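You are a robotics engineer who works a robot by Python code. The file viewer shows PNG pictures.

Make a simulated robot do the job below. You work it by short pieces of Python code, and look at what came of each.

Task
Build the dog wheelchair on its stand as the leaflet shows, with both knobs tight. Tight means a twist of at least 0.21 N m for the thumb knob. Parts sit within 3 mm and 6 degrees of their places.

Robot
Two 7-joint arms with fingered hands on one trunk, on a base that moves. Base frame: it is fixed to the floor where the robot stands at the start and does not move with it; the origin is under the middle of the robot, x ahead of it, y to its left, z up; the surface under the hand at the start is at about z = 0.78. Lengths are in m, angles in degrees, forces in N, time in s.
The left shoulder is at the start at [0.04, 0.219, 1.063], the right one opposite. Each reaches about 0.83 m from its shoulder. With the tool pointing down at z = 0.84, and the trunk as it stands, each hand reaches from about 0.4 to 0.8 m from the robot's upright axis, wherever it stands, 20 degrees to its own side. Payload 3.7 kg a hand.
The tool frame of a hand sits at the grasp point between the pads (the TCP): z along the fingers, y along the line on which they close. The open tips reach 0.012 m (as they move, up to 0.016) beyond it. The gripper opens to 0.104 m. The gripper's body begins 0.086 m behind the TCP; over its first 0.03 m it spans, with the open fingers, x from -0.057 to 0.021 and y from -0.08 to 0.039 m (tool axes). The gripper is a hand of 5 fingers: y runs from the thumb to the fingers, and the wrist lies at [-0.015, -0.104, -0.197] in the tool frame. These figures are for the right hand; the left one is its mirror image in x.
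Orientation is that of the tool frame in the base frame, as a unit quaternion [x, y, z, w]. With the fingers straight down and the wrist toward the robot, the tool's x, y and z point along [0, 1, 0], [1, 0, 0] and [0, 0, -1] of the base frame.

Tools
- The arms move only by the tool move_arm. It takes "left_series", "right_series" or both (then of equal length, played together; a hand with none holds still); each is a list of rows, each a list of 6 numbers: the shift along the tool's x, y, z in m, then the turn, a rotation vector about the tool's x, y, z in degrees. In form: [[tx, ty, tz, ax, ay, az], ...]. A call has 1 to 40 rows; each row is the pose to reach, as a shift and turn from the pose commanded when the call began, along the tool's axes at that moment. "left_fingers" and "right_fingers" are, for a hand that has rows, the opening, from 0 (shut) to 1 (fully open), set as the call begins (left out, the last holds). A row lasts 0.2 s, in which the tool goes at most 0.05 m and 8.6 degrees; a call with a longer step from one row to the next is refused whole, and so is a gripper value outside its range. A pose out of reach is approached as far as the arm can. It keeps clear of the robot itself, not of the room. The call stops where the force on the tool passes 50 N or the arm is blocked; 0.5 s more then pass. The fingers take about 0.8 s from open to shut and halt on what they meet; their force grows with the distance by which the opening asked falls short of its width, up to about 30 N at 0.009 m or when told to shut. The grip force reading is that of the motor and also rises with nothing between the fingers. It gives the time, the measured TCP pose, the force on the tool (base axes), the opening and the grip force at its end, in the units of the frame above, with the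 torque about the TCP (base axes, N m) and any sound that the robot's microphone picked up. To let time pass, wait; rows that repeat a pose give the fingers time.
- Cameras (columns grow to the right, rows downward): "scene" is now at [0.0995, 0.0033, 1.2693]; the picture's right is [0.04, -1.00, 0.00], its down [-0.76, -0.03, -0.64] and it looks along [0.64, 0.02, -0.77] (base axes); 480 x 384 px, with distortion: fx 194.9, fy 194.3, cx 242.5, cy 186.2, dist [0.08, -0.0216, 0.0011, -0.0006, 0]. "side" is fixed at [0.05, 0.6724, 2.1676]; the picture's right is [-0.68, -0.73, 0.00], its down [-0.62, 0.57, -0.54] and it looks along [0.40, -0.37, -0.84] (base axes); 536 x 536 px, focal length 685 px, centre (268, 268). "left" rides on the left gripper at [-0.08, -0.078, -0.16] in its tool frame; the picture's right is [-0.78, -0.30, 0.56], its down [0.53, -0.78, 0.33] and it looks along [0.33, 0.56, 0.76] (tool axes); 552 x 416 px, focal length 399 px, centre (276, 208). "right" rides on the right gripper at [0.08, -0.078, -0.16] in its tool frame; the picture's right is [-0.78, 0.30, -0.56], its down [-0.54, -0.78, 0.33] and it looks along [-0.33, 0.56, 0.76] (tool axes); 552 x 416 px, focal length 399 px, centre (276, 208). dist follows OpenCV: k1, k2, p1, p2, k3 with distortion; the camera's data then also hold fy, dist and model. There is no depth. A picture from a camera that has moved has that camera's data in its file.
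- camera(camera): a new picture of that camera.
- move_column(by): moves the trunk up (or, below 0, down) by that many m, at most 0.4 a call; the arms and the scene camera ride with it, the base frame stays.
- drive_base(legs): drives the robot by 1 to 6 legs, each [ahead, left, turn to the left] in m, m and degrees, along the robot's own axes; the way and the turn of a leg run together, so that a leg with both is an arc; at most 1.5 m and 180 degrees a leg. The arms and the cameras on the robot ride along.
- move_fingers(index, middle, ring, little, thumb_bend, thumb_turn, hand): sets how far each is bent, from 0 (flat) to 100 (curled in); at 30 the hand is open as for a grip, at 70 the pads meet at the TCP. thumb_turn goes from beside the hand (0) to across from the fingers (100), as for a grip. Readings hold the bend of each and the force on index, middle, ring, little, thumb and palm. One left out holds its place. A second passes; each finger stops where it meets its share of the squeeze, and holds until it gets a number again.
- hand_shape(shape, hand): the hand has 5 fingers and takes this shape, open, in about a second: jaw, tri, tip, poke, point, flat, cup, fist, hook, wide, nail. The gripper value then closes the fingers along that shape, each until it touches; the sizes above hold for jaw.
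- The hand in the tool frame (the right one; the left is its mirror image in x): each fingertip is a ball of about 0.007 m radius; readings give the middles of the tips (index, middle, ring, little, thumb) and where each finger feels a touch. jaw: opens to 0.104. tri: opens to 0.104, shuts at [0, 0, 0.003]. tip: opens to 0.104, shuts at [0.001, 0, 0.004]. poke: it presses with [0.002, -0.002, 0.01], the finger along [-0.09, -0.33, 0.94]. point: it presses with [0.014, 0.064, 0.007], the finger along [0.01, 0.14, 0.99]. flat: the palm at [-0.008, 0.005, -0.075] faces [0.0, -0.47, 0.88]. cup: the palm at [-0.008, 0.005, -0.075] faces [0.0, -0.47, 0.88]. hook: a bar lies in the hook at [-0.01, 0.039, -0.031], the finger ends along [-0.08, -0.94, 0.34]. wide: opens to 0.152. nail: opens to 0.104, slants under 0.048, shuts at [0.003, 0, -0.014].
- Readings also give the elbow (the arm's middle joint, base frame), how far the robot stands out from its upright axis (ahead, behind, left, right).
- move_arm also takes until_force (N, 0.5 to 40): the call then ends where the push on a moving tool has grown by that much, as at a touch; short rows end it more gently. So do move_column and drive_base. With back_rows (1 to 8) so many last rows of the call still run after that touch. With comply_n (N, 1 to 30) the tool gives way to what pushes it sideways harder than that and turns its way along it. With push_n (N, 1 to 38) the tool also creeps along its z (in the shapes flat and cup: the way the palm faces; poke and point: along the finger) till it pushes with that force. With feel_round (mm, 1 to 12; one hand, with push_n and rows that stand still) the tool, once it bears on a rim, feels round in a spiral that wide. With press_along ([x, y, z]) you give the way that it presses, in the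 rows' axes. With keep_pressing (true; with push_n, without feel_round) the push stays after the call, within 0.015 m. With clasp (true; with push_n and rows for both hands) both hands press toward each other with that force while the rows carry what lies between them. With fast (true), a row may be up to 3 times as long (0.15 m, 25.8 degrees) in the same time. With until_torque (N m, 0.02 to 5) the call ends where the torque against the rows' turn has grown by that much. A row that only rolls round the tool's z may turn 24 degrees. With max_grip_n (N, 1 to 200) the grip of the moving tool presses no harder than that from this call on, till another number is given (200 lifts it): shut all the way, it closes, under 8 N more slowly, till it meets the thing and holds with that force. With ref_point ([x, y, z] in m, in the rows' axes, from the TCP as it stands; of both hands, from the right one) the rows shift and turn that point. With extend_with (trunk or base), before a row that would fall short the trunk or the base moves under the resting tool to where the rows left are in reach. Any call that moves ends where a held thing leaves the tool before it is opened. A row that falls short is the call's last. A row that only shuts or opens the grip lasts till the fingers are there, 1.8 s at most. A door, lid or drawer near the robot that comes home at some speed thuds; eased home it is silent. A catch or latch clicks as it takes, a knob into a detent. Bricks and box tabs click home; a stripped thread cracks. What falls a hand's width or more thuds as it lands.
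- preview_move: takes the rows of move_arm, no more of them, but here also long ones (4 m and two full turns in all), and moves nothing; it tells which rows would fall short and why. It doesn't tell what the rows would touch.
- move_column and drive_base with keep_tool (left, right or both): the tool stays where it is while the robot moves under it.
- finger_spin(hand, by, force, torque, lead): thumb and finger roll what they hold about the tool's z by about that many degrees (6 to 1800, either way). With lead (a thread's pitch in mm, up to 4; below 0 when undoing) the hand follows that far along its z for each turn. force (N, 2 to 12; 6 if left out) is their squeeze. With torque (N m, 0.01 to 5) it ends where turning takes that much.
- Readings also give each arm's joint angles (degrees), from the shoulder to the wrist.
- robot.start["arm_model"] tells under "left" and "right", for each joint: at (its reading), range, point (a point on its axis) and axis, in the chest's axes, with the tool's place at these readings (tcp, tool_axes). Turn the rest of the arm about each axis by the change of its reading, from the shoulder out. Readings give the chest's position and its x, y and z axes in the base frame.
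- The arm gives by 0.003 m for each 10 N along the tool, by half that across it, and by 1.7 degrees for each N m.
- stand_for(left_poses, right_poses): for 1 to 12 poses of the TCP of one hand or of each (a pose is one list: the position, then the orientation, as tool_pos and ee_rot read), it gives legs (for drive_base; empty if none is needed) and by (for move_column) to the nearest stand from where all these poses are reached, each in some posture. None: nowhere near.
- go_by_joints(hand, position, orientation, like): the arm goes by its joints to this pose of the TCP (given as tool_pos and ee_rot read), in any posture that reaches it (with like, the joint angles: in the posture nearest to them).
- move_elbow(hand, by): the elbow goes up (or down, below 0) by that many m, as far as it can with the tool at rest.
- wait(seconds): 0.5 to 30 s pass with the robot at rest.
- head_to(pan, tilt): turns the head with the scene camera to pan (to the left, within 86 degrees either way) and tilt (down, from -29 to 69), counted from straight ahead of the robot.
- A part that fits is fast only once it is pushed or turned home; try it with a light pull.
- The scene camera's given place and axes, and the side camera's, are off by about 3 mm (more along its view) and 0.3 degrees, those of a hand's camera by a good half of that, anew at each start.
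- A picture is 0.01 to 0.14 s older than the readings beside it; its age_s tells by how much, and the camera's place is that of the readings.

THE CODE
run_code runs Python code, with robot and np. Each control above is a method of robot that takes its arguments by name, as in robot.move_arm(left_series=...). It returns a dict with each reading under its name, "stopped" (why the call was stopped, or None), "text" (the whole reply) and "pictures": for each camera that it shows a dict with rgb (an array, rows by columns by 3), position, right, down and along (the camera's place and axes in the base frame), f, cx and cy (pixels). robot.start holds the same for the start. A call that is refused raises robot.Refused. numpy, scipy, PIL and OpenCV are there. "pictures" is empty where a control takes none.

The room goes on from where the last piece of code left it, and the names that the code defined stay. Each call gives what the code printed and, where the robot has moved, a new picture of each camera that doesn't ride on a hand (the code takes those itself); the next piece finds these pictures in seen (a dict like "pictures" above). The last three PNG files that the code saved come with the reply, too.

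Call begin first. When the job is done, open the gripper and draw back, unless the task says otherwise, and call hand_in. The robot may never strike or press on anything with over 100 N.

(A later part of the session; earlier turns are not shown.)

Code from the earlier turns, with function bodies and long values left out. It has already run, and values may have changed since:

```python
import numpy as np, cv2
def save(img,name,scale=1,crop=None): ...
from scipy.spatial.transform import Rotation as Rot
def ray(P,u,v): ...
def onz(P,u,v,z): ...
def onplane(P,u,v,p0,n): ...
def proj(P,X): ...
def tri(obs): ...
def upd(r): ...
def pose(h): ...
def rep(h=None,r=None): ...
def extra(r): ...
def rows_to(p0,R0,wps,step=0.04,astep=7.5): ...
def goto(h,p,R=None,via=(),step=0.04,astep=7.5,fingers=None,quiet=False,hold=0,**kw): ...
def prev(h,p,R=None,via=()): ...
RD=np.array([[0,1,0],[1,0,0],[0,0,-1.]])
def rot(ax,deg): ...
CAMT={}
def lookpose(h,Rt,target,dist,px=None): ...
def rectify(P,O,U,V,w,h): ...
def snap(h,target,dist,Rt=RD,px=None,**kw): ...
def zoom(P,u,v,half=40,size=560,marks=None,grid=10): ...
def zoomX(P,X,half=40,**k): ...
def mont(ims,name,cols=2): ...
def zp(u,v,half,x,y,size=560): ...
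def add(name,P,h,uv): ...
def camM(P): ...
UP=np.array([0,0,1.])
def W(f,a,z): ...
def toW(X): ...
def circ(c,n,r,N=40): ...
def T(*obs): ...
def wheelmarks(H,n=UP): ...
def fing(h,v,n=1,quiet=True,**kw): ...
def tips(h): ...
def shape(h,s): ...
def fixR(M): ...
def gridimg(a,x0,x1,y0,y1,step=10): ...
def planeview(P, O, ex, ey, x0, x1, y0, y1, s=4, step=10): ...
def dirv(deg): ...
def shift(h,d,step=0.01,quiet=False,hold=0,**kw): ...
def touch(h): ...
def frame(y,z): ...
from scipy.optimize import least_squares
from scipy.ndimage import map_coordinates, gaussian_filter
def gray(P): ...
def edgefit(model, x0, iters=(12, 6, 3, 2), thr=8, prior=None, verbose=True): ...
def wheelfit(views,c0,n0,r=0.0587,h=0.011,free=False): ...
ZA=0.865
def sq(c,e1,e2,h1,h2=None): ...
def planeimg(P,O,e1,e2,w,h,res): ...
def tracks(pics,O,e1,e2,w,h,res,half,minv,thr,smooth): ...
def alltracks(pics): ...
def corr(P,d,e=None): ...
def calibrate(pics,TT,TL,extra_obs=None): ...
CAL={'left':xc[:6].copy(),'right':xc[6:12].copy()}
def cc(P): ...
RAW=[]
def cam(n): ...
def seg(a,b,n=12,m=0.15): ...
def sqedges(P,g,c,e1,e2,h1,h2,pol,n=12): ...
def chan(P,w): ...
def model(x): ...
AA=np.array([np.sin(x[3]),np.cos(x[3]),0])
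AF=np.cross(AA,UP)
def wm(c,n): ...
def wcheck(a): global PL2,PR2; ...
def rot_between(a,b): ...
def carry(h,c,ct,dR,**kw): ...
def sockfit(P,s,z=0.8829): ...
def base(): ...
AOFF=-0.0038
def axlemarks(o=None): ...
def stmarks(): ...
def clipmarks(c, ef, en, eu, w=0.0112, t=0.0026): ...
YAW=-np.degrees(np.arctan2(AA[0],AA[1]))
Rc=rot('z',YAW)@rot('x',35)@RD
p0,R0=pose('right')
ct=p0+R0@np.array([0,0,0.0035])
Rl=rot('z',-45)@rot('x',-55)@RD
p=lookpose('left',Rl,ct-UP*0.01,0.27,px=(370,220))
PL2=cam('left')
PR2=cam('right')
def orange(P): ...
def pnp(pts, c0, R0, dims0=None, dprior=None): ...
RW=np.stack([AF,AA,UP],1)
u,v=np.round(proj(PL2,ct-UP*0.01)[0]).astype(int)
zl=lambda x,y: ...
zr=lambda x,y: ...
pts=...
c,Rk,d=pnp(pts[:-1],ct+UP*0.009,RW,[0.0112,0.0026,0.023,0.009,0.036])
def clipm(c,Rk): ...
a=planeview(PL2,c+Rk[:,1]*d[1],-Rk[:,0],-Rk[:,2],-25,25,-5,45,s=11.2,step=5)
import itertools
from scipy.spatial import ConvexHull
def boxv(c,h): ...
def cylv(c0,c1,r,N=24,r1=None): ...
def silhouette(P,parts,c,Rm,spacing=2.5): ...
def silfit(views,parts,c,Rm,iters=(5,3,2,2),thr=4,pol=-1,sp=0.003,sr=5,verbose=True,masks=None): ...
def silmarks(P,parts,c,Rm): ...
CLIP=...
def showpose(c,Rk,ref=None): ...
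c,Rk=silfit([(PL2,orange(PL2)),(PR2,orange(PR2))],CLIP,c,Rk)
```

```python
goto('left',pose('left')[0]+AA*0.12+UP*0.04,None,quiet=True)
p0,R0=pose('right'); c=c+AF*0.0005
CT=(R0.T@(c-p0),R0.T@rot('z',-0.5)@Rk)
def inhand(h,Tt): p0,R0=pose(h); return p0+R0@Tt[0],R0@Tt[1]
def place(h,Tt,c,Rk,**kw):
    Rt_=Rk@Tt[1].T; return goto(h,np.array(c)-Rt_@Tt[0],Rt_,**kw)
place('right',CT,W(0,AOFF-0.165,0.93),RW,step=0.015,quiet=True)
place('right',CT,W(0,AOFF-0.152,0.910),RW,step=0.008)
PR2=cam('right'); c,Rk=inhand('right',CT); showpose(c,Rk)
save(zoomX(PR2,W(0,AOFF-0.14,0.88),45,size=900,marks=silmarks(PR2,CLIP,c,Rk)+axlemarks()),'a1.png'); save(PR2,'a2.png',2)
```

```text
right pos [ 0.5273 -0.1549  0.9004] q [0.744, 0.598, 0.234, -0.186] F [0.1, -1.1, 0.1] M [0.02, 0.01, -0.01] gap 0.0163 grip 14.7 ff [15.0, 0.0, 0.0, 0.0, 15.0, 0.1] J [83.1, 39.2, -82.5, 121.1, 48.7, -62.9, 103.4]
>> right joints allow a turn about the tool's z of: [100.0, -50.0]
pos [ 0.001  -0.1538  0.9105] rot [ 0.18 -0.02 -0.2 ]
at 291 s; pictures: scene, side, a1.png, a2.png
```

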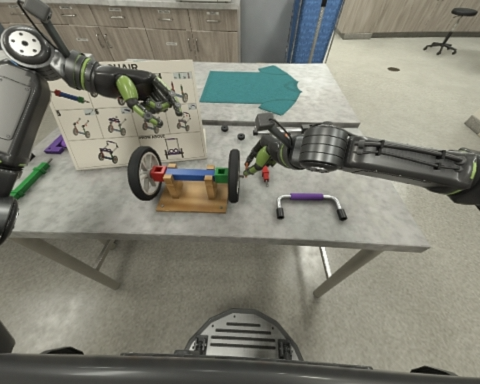

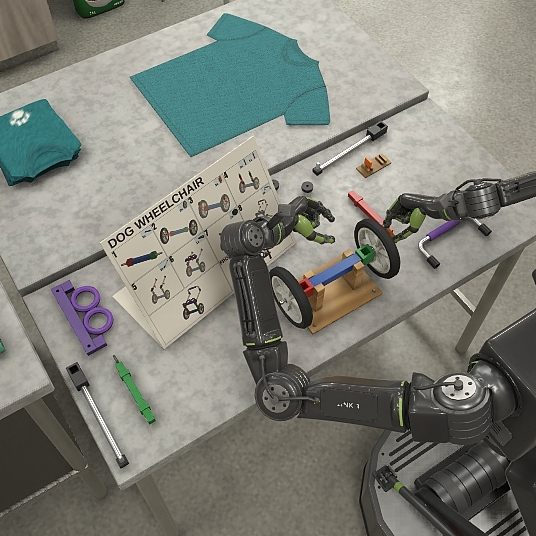

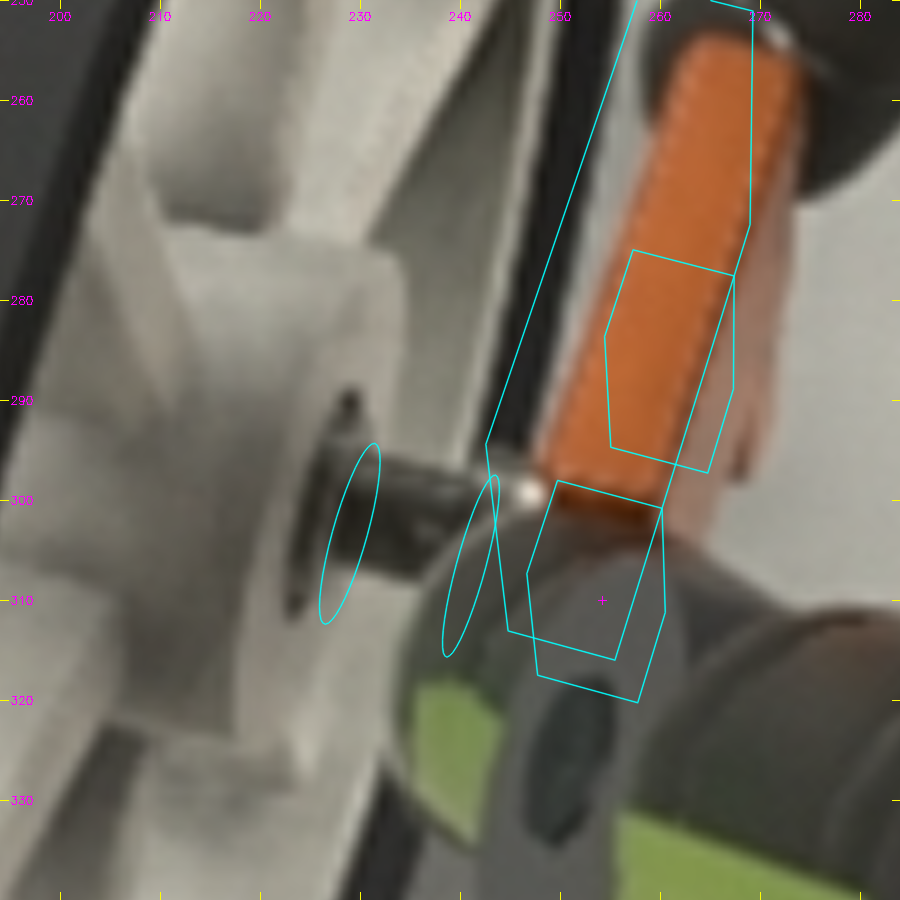

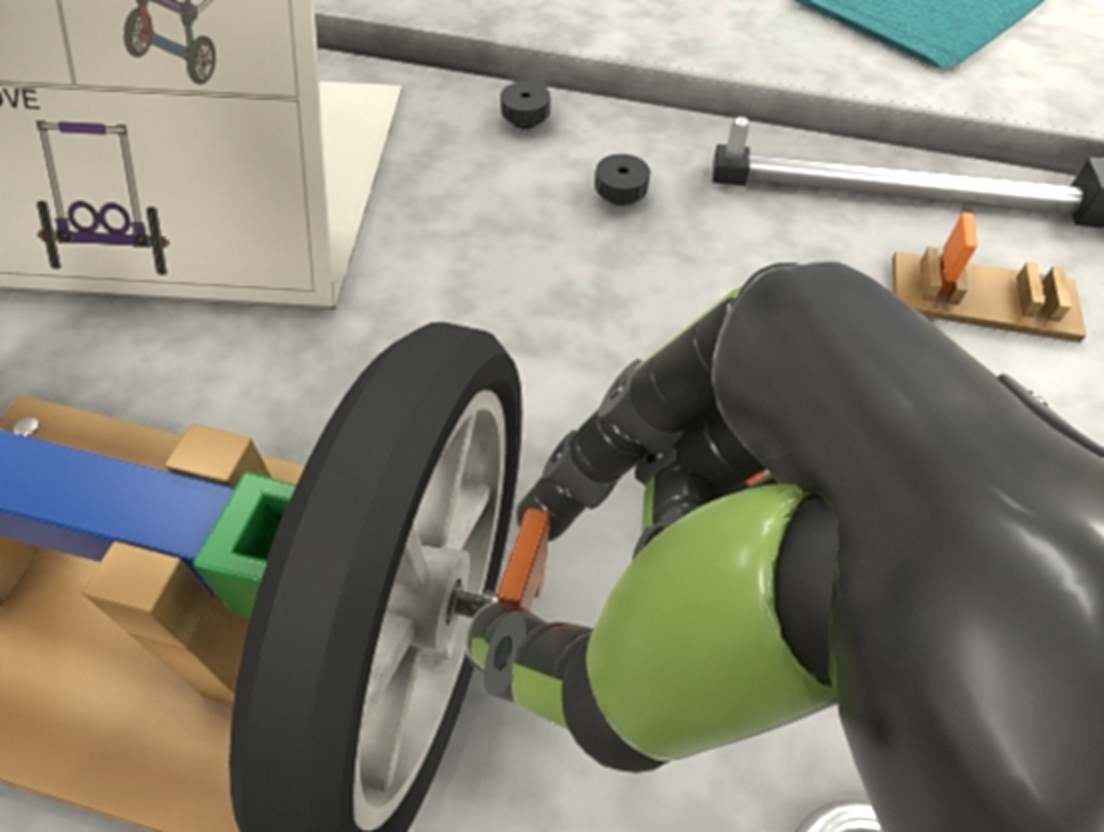

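```python
def incam(P,c,Rk): M=camM(P); return M.T@(c-P['position']),M.T@Rk
def fromcam(P,Tc): M=camM(P); return P['position']+M@Tc[0],M@Tc[1]
c,Rk=inhand('right',CT)
c,Rk=silfit([(PR2,orange(PR2))],CLIP,c,Rk,iters=(7,4,2,2),sp=0.002,sr=0.5); showpose(c,Rk)
CC=incam(PR2,c,Rk)
cw,n=wheelfit([PR2],W(0,-0.1245,ZA),AA,r=0.0591,h=0.0098); print(toW(cw),np.degrees([n@AF,n@UP]))
save(zoomX(PR2,W(0,AOFF-0.14,0.88),45,size=900,marks=silmarks(PR2,CLIP,c,Rk)+wm(cw,n)+[circ(cw-AA*0.019,AA,0.005),circ(cw-AA*0.019,AA,0.0035)]),'a1.png')
```

```text
sil n [42] med 0.21
pos [ 0.0021 -0.1569  0.9114] rot [ 7.69  1.33 -1.39]
fit n [110] med res 0.27
[ 0.0018 -0.1229  0.864 ] [-0.5307  0.5498]
at 291 s; pictures: a1.png
```

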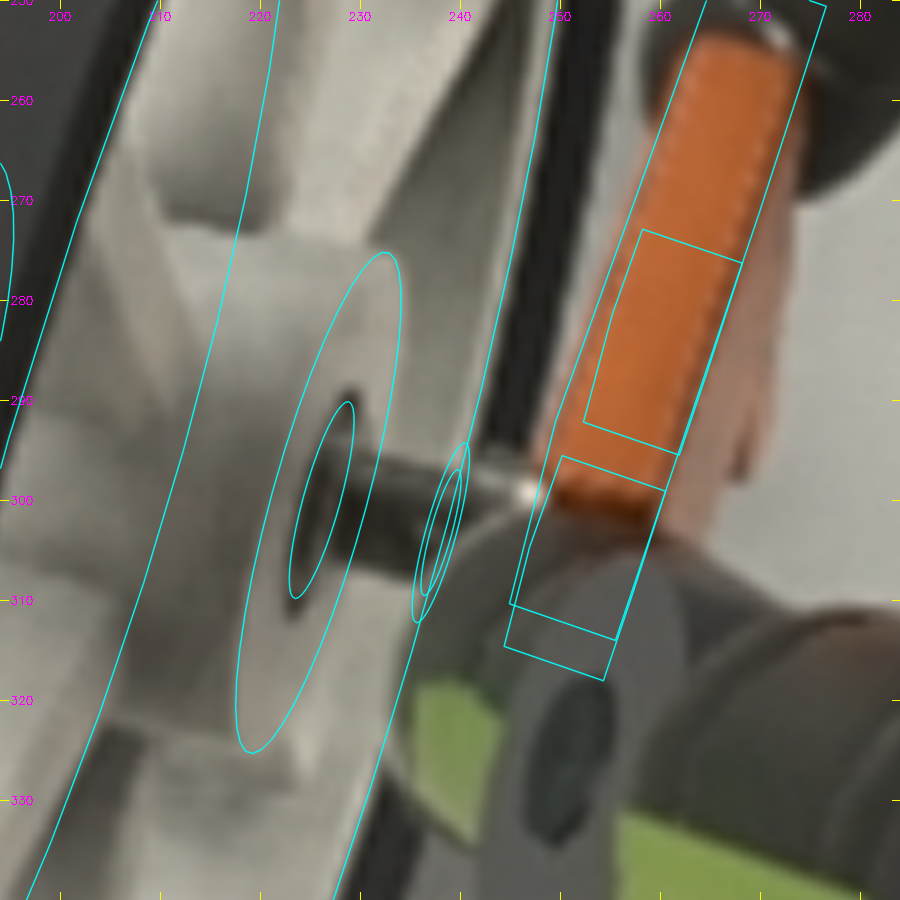

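```python
def rob(r,s): return np.sign(r)*s*np.sqrt(np.log1p((r/s)**2))
def silfit(views,parts,c,Rm,iters=(5,3,2,2),thr=4,pol=-1,sp=0.003,sr=5,verbose=True,masks=None):
    c00,R00=np.array(c),Rm; x=np.zeros(6)
    for k in iters:
        cc_,Rc_=c00+x[:3],Rot.from_rotvec(x[3:]).as_matrix()@R00; data=[]
        for vi,(P,img) in enumerate(views):
            X,n=silhouette(P,parts,cc_,Rc_); q=proj(P,cc_+X@Rc_.T)
            s=np.arange(-k-1,k+1.01,0.25); pts=q[:,None]+s[None,:,None]*n[:,None]
            if img.ndim==2:
                prof=map_coordinates(img,[pts[...,1],pts[...,0]],order=1,mode='nearest'); g=(prof[:,8:]-prof[:,:-8])/2; g=np.abs(g) if pol==0 else g*pol
            else:
                prof=np.stack([map_coordinates(img[...,ch],[pts[...,1],pts[...,0]],order=1,mode='nearest') for ch in range(3)],2); g=np.linalg.norm(prof[:,8:]-prof[:,:-8],axis=2)/2
            sc=s[4:-4]; j=(g*(1-0.3*(sc/k)**2)).argmax(1); gm=g[np.arange(len(g)),j]
            ok=(gm>thr)&(j>0)&(j<len(sc)-1)&(q[:,0]>2)&(q[:,1]>2)&(q[:,0]<img.shape[1]-3)&(q[:,1]<img.shape[0]-3)
            e=q+sc[j][:,None]*n
            if masks is not None and masks[vi] is not None:
                eo=e+n*3; ok&=map_coordinates(masks[vi].astype(float),[eo[:,1],eo[:,0]],order=1,mode='nearest')>0.5
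            data.append((P,X[ok],e[ok],n[ok]))
        fs=max(0.5,k/4)
        def res(x):
            Rx=Rot.from_rotvec(x[3:]).as_matrix()@R00
            return np.concatenate([rob(np.sum((proj(P,c00+x[:3]+X@Rx.T)-e)*n,1),fs) for P,X,e,n in data if len(X)]+[x[:3]/np.array(sp),np.degrees(x[3:])/np.array(sr)])
        sol=least_squares(res,x,x_scale=1e-3); x=sol.x
    if verbose: print('sil n',[len(d[1]) for d in data],'med',np.median(np.abs(sol.fun)).round(2))
    return c00+x[:3],Rot.from_rotvec(x[3:]).as_matrix()@R00
Pold=corr(RAW[-2][0],CAL['right']); print(RAW[-2][1],toW(Pold['position']))
CC=incam(Pold,W(-0.0027,-0.1968,0.9975),RW@Rot.from_rotvec(np.radians([-0.08,0.06,2.3])).as_matrix())
c,Rk=fromcam(PR2,CC); showpose(c,Rk); print('wheel',toW(cw))
save(zoomX(PR2,W(0,AOFF-0.14,0.88),45,size=700,marks=silmarks(PR2,CLIP,c,Rk)),'a1.png')
```

```text
right [-0.0775 -0.2241  1.1633]
pos [ 0.0006 -0.1563  0.9099] rot [-0.08 -0.21  0.03]
wheel [ 0.0018 -0.1229  0.864 ]
at 291 s; pictures: a1.png
```

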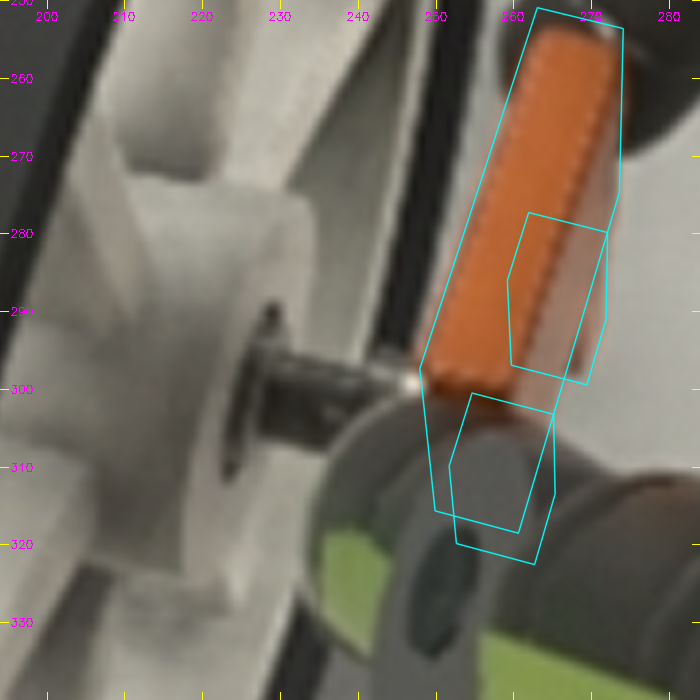

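```python
shift('right',AA*0.0170+AF*0.0014,0.003,until_force=3)
def clipcheck(h,Tc,a0,size=800):
    P=cam(h); c,Rk=fromcam(P,Tc); cw,n=wheelfit([P],W(0,a0,ZA),AA,r=0.0591,h=0.0098)
    showpose(c,Rk); print('wheel',toW(cw),np.degrees([n@AF,n@UP]).round(1),'clip-wheel',toW(c)-toW(cw)); s=np.sign(a0)
    save(zoomX(P,W(0,s*0.14,0.878),50,size=size,marks=silmarks(P,CLIP,c,Rk)+wm(cw,n)+[circ(cw+s*AA*0.0195,AA,0.005)]),'a1.png'); return P
P=clipcheck('right',CC,-0.123)
```

```text
right pos [ 0.5293 -0.1408  0.8984] q [0.744, 0.598, 0.234, -0.186] F [0.5, 0.2, -0.3] M [0.0, 0.0, 0.02] gap 0.0164 grip 15.0 ff [15.2, 0.0, 0.0, 0.0, 15.2, 0.0] J [82.9, 36.1, -82.4, 119.8, 47.7, -64.2, 104.7]
>> right joints allow a turn about the tool's z of: [100.0, -50.0]
fit n [71] med res 0.22
pos [-0.0006 -0.1402  0.9097] rot [ 0.07 -0.08  0.02]
wheel [-0.001  -0.1229  0.865 ] [-0.9  1.2] clip-wheel [ 0.0004 -0.0173  0.0447]
at 292 s; pictures: scene, side, a1.png
```

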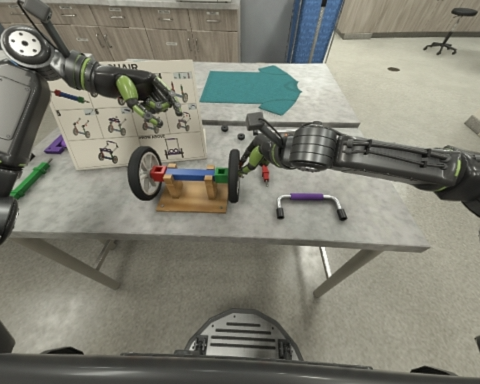

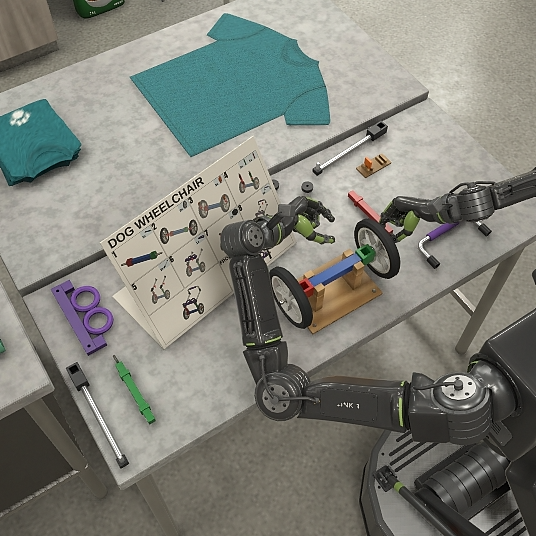

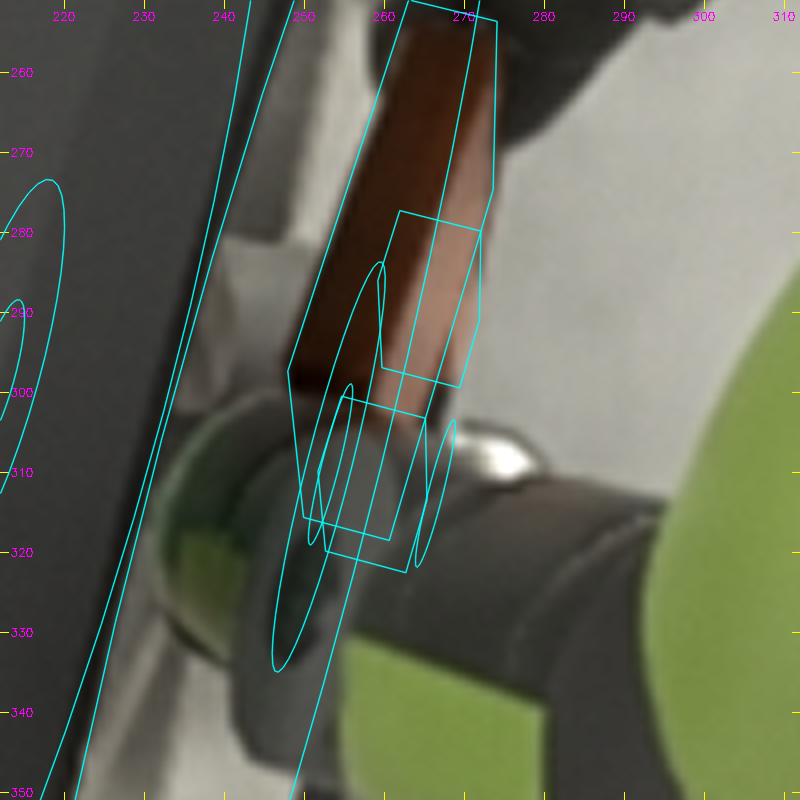

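```python
shift('right',AA*0.001,0.001,quiet=True)
shift('right',-UP*0.019,0.001,until_force=3)
P=clipcheck('right',CC,-0.123)
```

```text
right pos [ 0.5301 -0.1388  0.8934] q [0.743, 0.599, 0.234, -0.186] F [-0.2, -0.8, 1.9] M [0.0, 0.01, 0.0] gap 0.0164 grip 14.9 ff [15.5, 0.1, 0.1, 0.0, 15.7, 0.0] J [82.0, 36.0, -82.7, 119.7, 46.6, -63.9, 104.9]
STOPPED stopped in row 9 (right hand): the force on the tool changed by as much as was asked; the commanded pose now lies on the row's line, as far along as the tool got
>> right joints allow a turn about the tool's z of: [100.0, -50.0] | stopped in row 9 (right hand): the force on the tool changed by as much as was asked; the commanded pose now lies on the row's line, as far along as the tool got
fit n [70] med res 0.26
pos [ 0.0008 -0.1391  0.9041] rot [ 0.09 -0.09  0.01]
wheel [ 0.0006 -0.1228  0.8655] [-0.8  1.2] clip-wheel [ 0.0002 -0.0163  0.0386]
at 295 s; pictures: scene, side, a1.png
```

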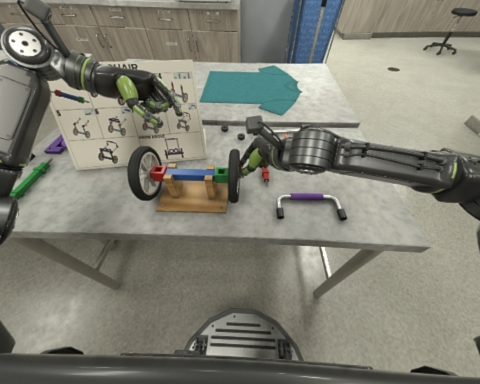

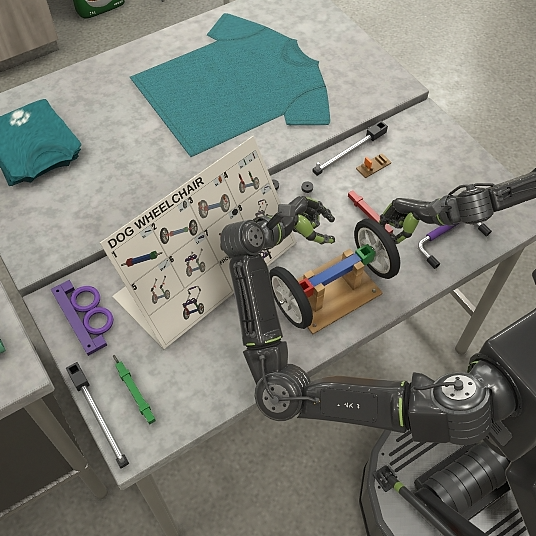

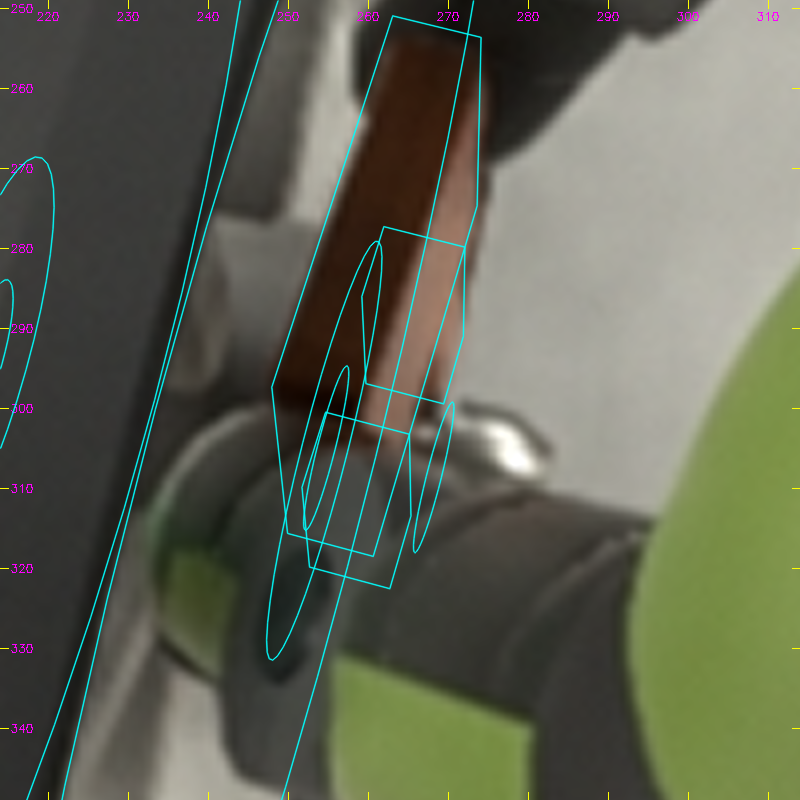

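```python
shift('right',-AA*0.0003,0.001,quiet=True)
shift('right',-UP*0.015,0.001,until_force=9)
P=clipcheck('right',CC,-0.123); touch('right')
```

```text
right pos [ 0.5305 -0.1405  0.8899] q [0.742, 0.599, 0.238, -0.187] F [-1.1, -0.3, 4.9] M [0.02, 0.03, 0.03] gap 0.0171 grip 14.6 ff [15.3, 0.0, 0.0, 0.0, 16.6, 0.0] J [81.1, 36.3, -82.6, 119.6, 45.7, -63.2, 104.7]
STOPPED stopped in row 12 (right hand): the force on the tool changed by as much as was asked; the commanded pose now lies on the row's line, as far along as the tool got
>> right joints allow a turn about the tool's z of: [100.0, -50.0] | stopped in row 12 (right hand): the force on the tool changed by as much as was asked; the commanded pose now lies on the row's line, as far along as the tool got
fit n [72] med res 0.24
pos [ 0.0015 -0.1408  0.8984] rot [ 0.45 -0.31  0.15]
wheel [ 0.0012 -0.1234  0.8599] [-0.8  3.2] clip-wheel [ 0.0003 -0.0174  0.0386]
['right_touch: [[0.0019, 0.0108, 0.0035], -, -, -, [0.002, -0.0135, 0.0033]]'] [[1.9, 14.1, 2.9], [-8.2, -2.3, -59.3], [-25.1, -5.3, -65.5], [-36.7, -6.0, -69.6], [2.1, -17.8, 3.4]]
at 299 s; pictures: scene, side, a1.png
```

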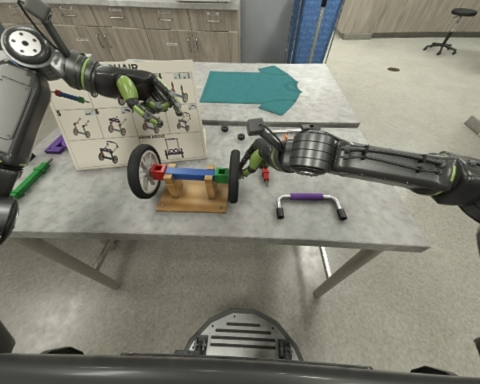

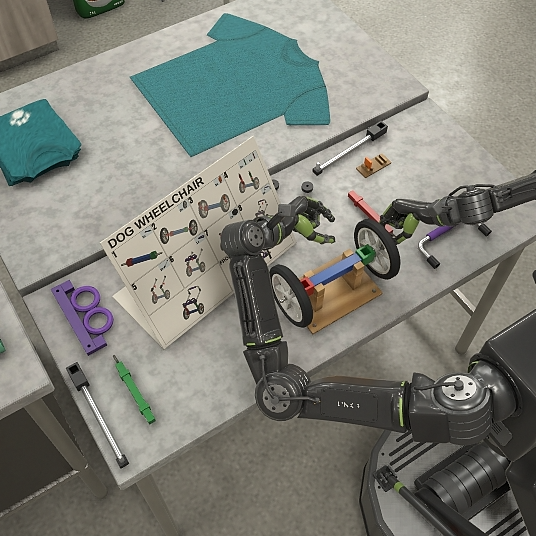

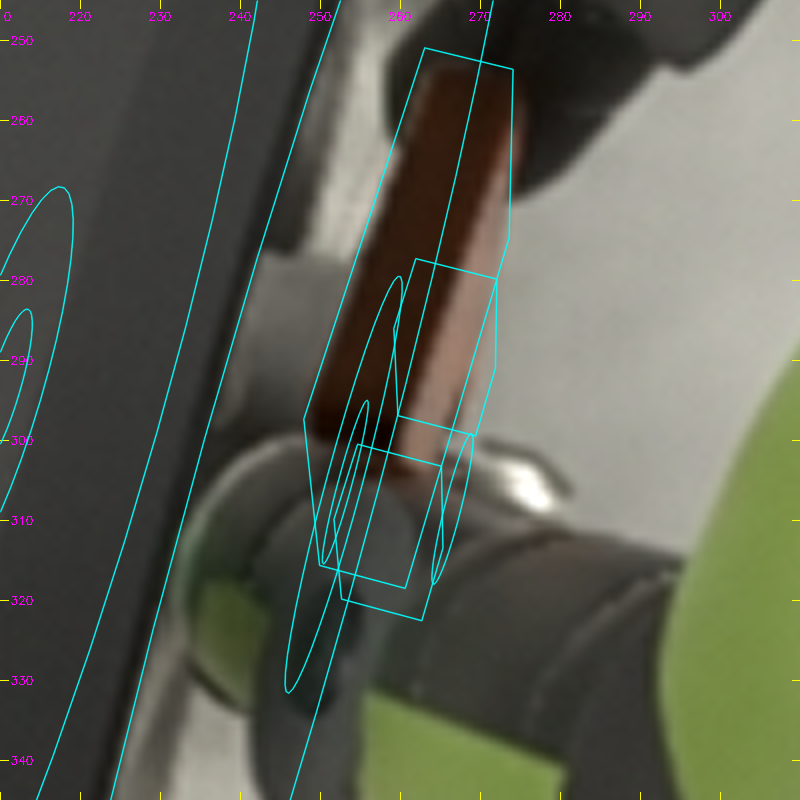

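```python
shift('right',UP*0.009,0.0015)
P=clipcheck('right',CC,-0.123)
shape('left','poke')
Rp=rot('z',YAW)@RD
goto('left',W(-0.0,0.02,0.99),Rp,step=0.02)
print(tips('left'))
PL2=cam('left'); save(PL2,'a2.png',2)
```

```text
right pos [ 0.5312 -0.1407  0.8961] q [0.743, 0.599, 0.233, -0.184] F [0.8, 0.2, -0.6] M [0.02, 0.0, -0.03] gap 0.017 grip 14.3 ff [15.6, 0.1, 0.0, 0.0, 15.7, 0.0] J [82.0, 36.0, -82.1, 119.5, 47.0, -64.2, 104.1]
>> right joints allow a turn about the tool's z of: [100.0, -50.0]
fit n [67] med res 0.26
pos [ 0.0031 -0.1409  0.9048] rot [-0.15 -0.2   0.09]
wheel [ 0.0006 -0.1235  0.8647] [-0.9  1.1] clip-wheel [ 0.0025 -0.0174  0.0401]
left pos [0.5577 0.019  0.9887] q [0.766, 0.643, 0.0, 0.003] F [-0.1, 0.0, -0.7] M [-0.01, 0.0, 0.01] gap 0.0002 grip 0.1 ff [0.1, 0.1, 0.0, 0.1, 0.1, 0.0] J [83.8, 45.3, -55.1, 117.6, 64.4, -103.6, 60.0]
>> left joints allow a turn about the tool's z of: [200.0, -140.0]
[[-0.0022  0.0007  0.0031]
 [ 0.009  -0.0025 -0.0467]
 [ 0.0261 -0.006  -0.0551]
 [ 0.037  -0.0092 -0.0606]
 [-0.0053 -0.0028 -0.0404]]
at 304 s; pictures: scene, side, a1.png, a2.png
```

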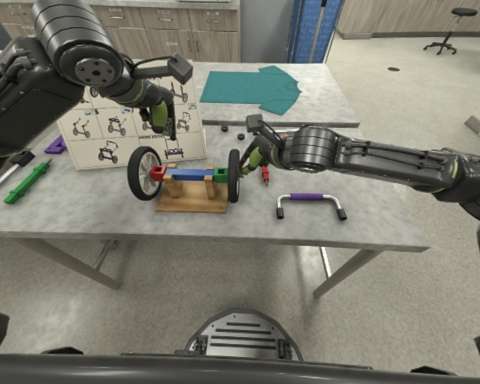

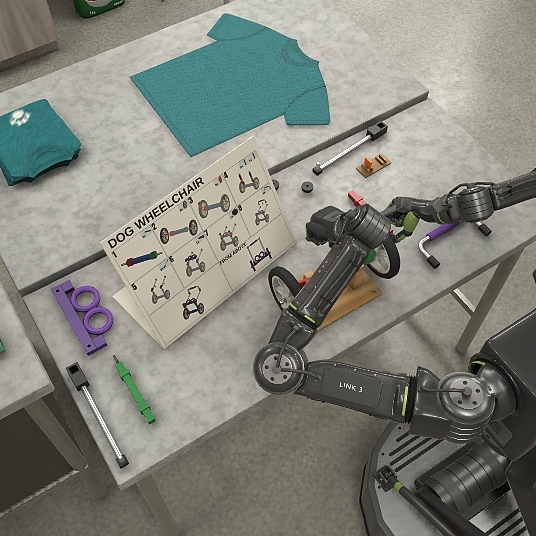

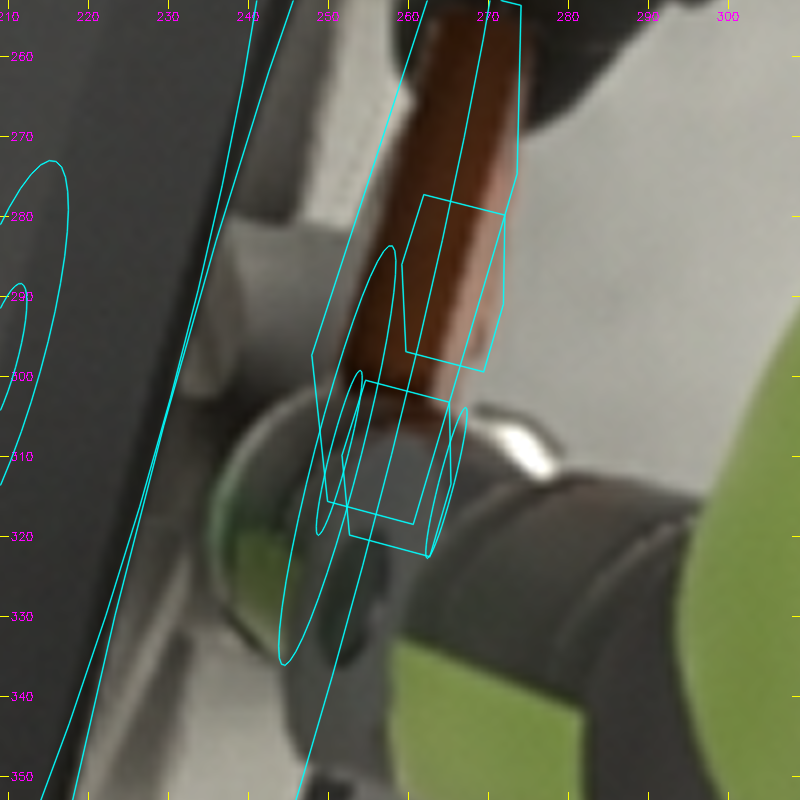

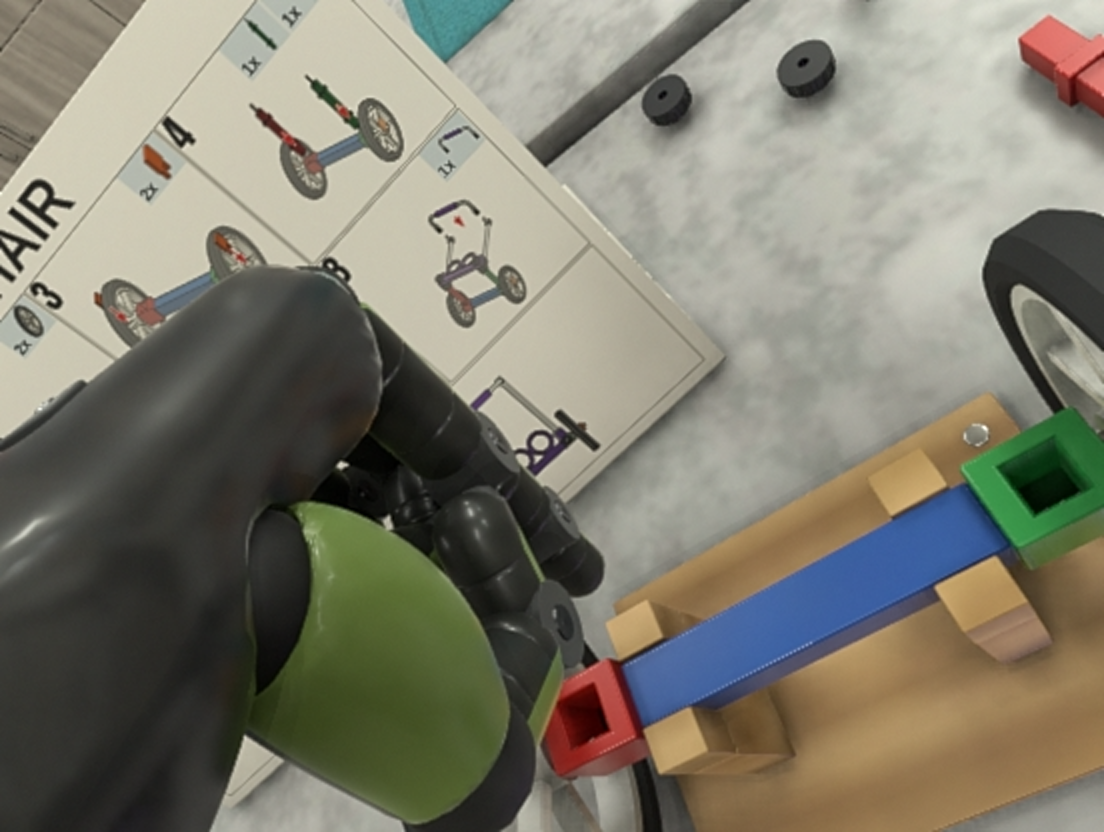

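```python
print(sockfit(PL2,1),sockfit(PL2,-1))
goto('left',W(0.0,0.02,0.90),Rp,step=0.015,quiet=True)
shift('left',-UP*0.022,0.002,until_force=14)
r=upd(robot.wait(seconds=0.5)); rep('left'); touch('left')
shift('right',UP*0.006,0.002,quiet=True)
shift('right',-AA*0.017,0.004,quiet=True)
P=clipcheck('right',CC,-0.123); touch('right')
```

```text
[-0.0001  0.0833] [ 0.0006 -0.0858]
left pos [0.5569 0.0203 0.888 ] q [0.765, 0.643, 0.003, 0.002] F [1.0, 0.1, 1.5] M [-0.01, 0.0, 0.0] gap 0.0002 grip 0.1 ff [1.3, 0.1, 0.0, 0.0, 0.1, 0.1] J [70.6, 49.5, -61.0, 123.3, 52.0, -93.2, 63.4]
STOPPED stopped in row 11 (left hand): the force on the tool changed by as much as was asked; the commanded pose now lies on the row's line, as far along as the tool got
>> left joints allow a turn about the tool's z of: [220.0, -130.0] | stopped in row 11 (left hand): the force on the tool changed by as much as was asked; the commanded pose now lies on the row's line, as far along as the tool got
left pos [0.5562 0.02   0.8878] q [0.769, 0.639, 0.002, -0.003] F [-0.2, -0.4, 4.3] M [-0.02, -0.01, 0.01] gap 0.0002 grip 0.0 ff [3.5, 0.1, 0.0, 0.0, 0.0, 0.1] J [70.8, 49.5, -61.0, 123.1, 52.6, -93.5, 62.7]
['left_touch: [[-0.0049, 0.0023, 0.0103], -, -, -, -]'] [[-2.5, 0.2, 2.6], [9.0, -2.5, -46.7], [26.1, -6.0, -55.1], [37.0, -9.2, -60.6], [-5.3, -2.8, -40.4]]
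fit n [108] med res 0.24
pos [ 0.0011 -0.1585  0.9114] rot [-0.16 -0.26  0.05]
wheel [ 0.0009 -0.1225  0.8626] [-0.5  0.5] clip-wheel [ 0.0002 -0.036   0.0488]
['right_touch: [[0.0017, 0.0112, 0.0036], -, -, -, [0.0014, -0.013, 0.0023]]'] [[0.4, 14.4, 3.5], [-8.2, -2.3, -59.3], [-25.1, -5.3, -65.5], [-36.7, -6.0, -69.6], [2.0, -17.5, 3.3]]
at 312 s; pictures: scene, side, a1.png
```

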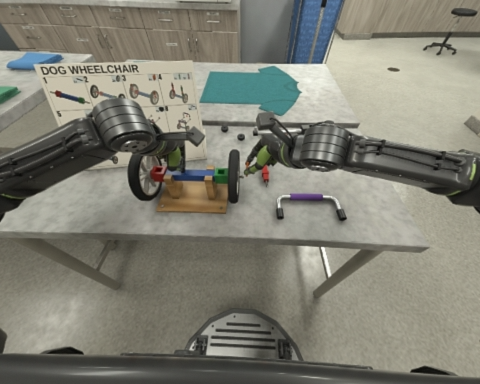

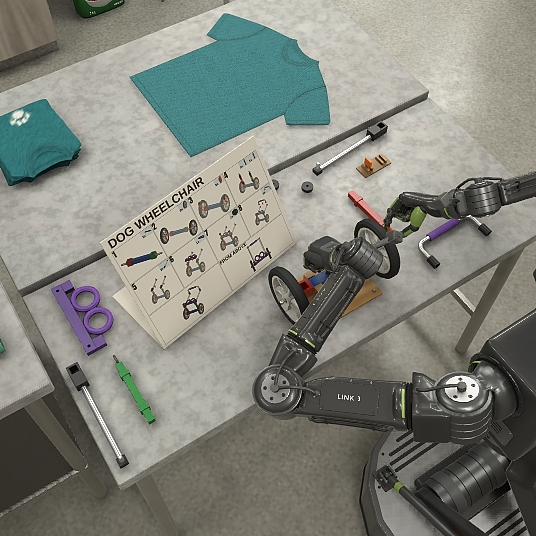

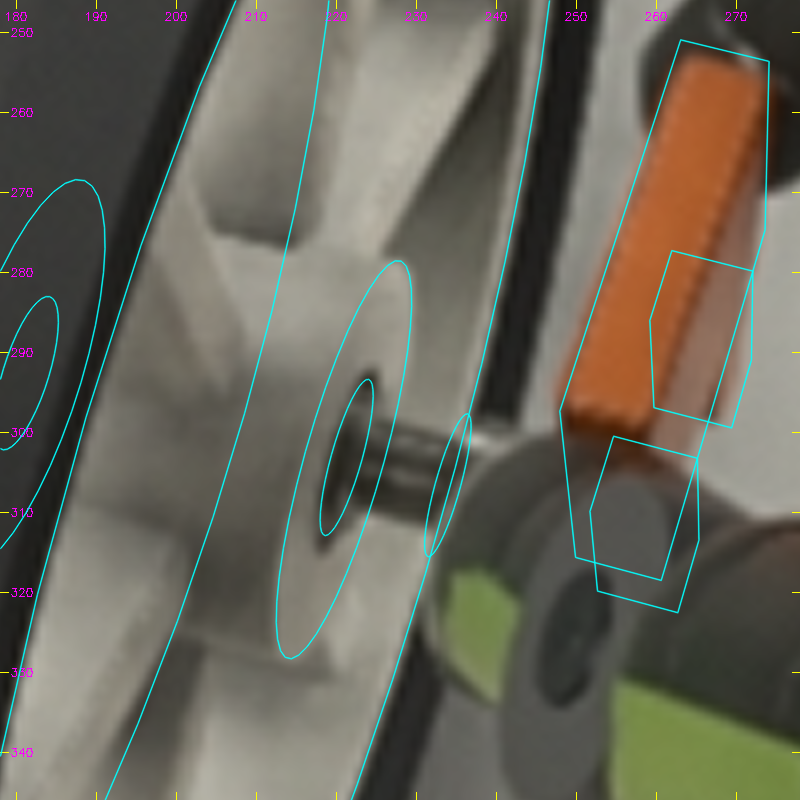

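```python
r=upd(robot.move_arm(left_series=[[0]*6]*5,push_n=16,press_along=[0,0,1],keep_pressing=True)); rep('left'); extra(r)
shift('right',AA*0.0195+AF*0.0,0.003,until_force=3,quiet=True)
P=clipcheck('right',CC,-0.123)
rep()
```

```text
left pos [0.5551 0.0197 0.8866] q [0.769, 0.64, 0.003, 0.001] F [-0.1, 1.3, 13.9] M [-0.05, 0.0, -0.01] gap 0.0002 grip 0.1 ff [14.2, 0.1, 0.0, 0.0, 0.1, 0.0] J [70.3, 49.7, -61.0, 123.3, 51.9, -92.9, 62.8]
>> left joints allow a turn about the tool's z of: [220.0, -130.0]
fit n [66] med res 0.24
pos [ 0.0011 -0.1365  0.9119] rot [-0.03 -0.32  0.11]
wheel [-0.0005 -0.1219  0.8649] [-1.   1.2] clip-wheel [ 0.0017 -0.0147  0.047 ]
left pos [0.5572 0.02   0.887 ] q [0.769, 0.64, 0.004, 0.002] F [1.8, 0.2, 15.8] M [-0.04, -0.08, 0.0] gap 0.0002 grip 0.1 ff [14.5, 0.1, 0.0, 0.0, 0.1, 0.0] J [70.4, 49.7, -60.9, 123.2, 51.9, -92.8, 62.7]
right pos [ 0.5321 -0.1369  0.9035] q [0.742, 0.6, 0.235, -0.184] F [-1.0, -0.7, -0.6] M [-0.07, 0.03, 0.04] gap 0.0168 grip 14.9 ff [15.5, 0.0, 0.0, 0.1, 15.7, 0.0] J [81.8, 35.1, -81.1, 119.0, 47.4, -65.1, 103.7]
at 316 s; pictures: scene, side, a1.png
```

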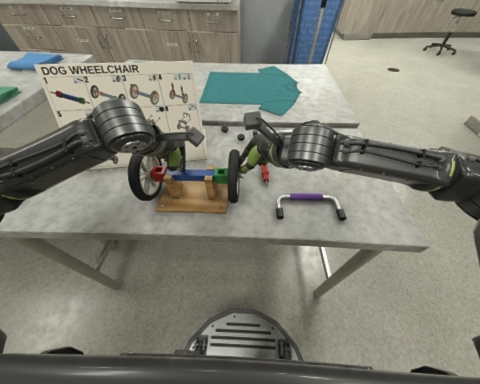

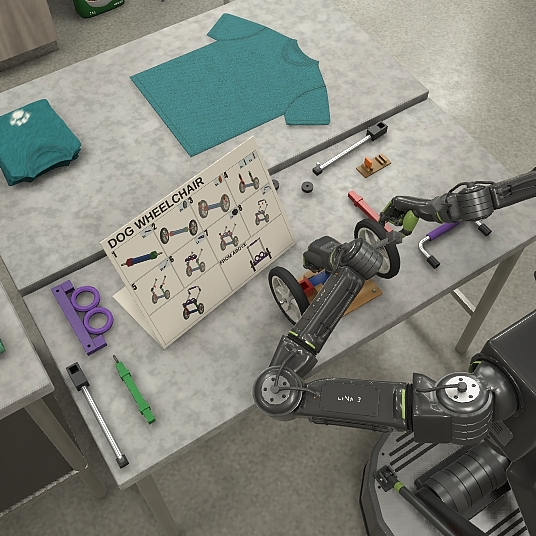

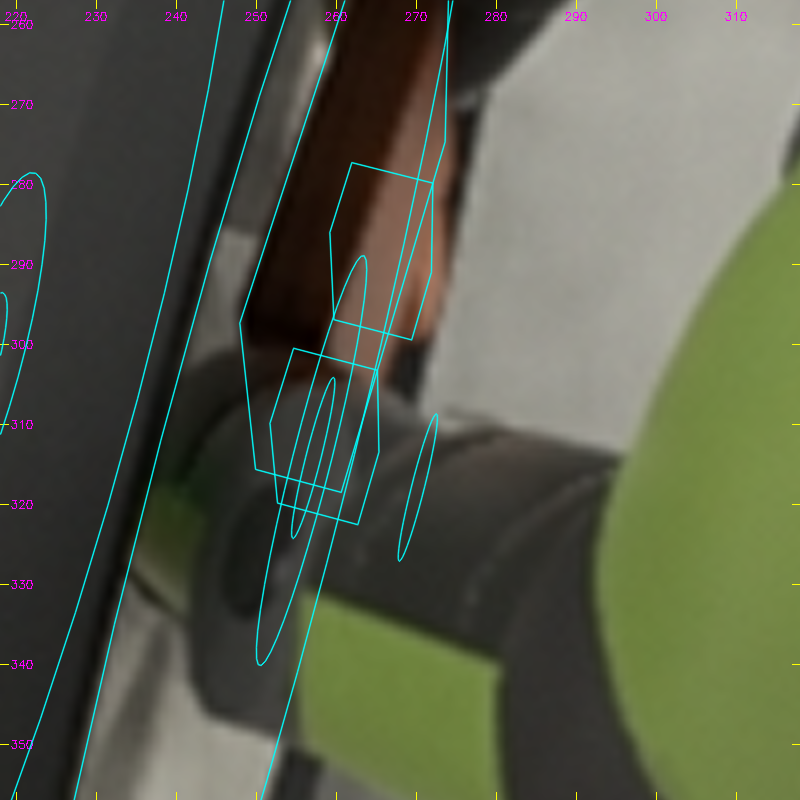

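```python
shift('right',-AA*0.0016-AF*0.0014-UP*0.003,0.002,quiet=True)
P=clipcheck('right',CC,-0.123)
shift('right',-UP*0.008,0.001,until_force=3)
P=clipcheck('right',CC,-0.123)
```

```text
fit n [68] med res 0.21
pos [ 0.001  -0.1389  0.9078] rot [-0.21 -0.3   0.08]
wheel [-0.0002 -0.1235  0.8653] [-0.9  1.1] clip-wheel [ 0.0012 -0.0154  0.0426]
right pos [ 0.5296 -0.1394  0.8933] q [0.743, 0.599, 0.234, -0.184] F [1.0, -0.2, 1.5] M [0.02, -0.02, -0.01] gap 0.0169 grip 15.4 ff [16.2, 0.0, 0.0, 0.0, 15.3, 0.1] J [80.5, 35.7, -81.4, 119.7, 45.8, -64.8, 104.1]
STOPPED stopped in row 8 (right hand): the force on the tool changed by as much as was asked; the commanded pose now lies on the row's line, as far along as the tool got
>> right joints allow a turn about the tool's z of: [100.0, -50.0] | stopped in row 8 (right hand): the force on the tool changed by as much as was asked; the commanded pose now lies on the row's line, as far along as the tool got
fit n [69] med res 0.27
pos [-0.0001 -0.1403  0.9018] rot [-0.05 -0.33  0.04]
wheel [ 0.0002 -0.1237  0.8632] [-0.6  1.1] clip-wheel [-0.0003 -0.0167  0.0386]
at 320 s; pictures: scene, side, a1.png
```

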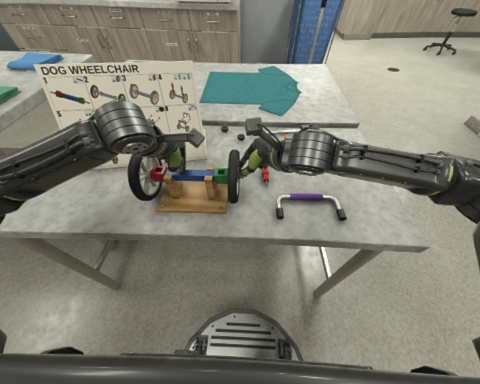

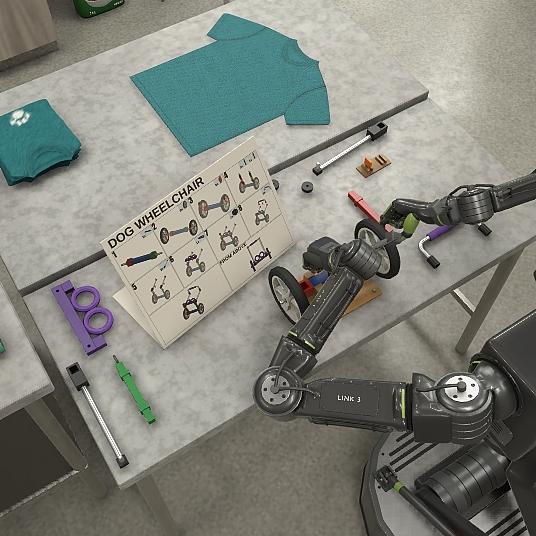

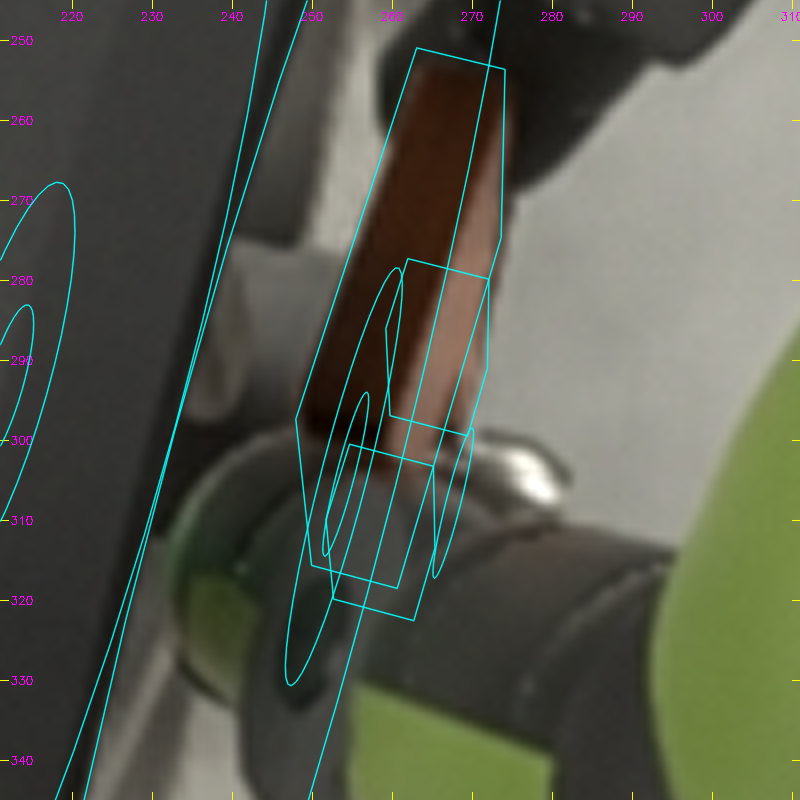

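```python
def press(h,d,F,n=8,quiet=False,**kw):
    p0,R0=pose(h)
    r=upd(robot.move_arm(**{h+'_series':[[0]*6]*n},push_n=F,press_along=[float(x) for x in R0.T@np.array(d)],**kw))
    if not quiet: rep(h); extra(r); print('moved',(pose(h)[0]-p0)@RW)
    return r
shift('right',-UP*0.016,0.001,until_force=12)
rep('left')
P=clipcheck('right',CC,-0.123); touch('right')
```

```text
right pos [ 0.53   -0.1393  0.893 ] q [0.741, 0.601, 0.236, -0.186] F [0.1, 0.9, 3.1] M [0.03, 0.01, 0.02] gap 0.0172 grip 14.8 ff [15.2, 0.0, 0.0, 0.0, 15.4, 0.0] J [80.0, 35.8, -81.2, 119.6, 45.5, -64.4, 103.7]
STOPPED stopped in row 12 (right hand): the force on the tool changed by as much as was asked; the commanded pose now lies on the row's line, as far along as the tool got
>> right joints allow a turn about the tool's z of: [100.0, -50.0] | stopped in row 12 (right hand): the force on the tool changed by as much as was asked; the commanded pose now lies on the row's line, as far along as the tool got
left pos [0.5579 0.0196 0.8833] q [0.768, 0.64, 0.002, 0.001] F [4.4, 0.4, 15.8] M [-0.11, 0.13, 0.03] gap 0.0002 grip 0.1 ff [15.7, 0.0, 0.0, 0.0, 0.0, 0.0] J [69.9, 49.6, -61.1, 122.8, 51.5, -92.3, 62.7]
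STOPPED stopped in row 12 (right hand): the force on the tool changed by as much as was asked; the commanded pose now lies on the row's line, as far along as the tool got
fit n [64] med res 0.25
pos [ 0.0001 -0.141   0.9016] rot [ 0.13 -0.54  0.26]
wheel [-0.0001 -0.1243  0.8639] [-0.6  1.1] clip-wheel [ 0.0002 -0.0167  0.0377]
['right_touch: [[0.0024, 0.0112, 0.0037], -, -, -, [0.0022, -0.0132, 0.0034]]'] [[0.8, 15.1, 4.0], [-8.2, -2.3, -59.3], [-25.1, -5.3, -65.5], [-36.7, -6.0, -69.6], [1.9, -18.3, 2.9]]
at 323 s; pictures: scene, side, a1.png
```

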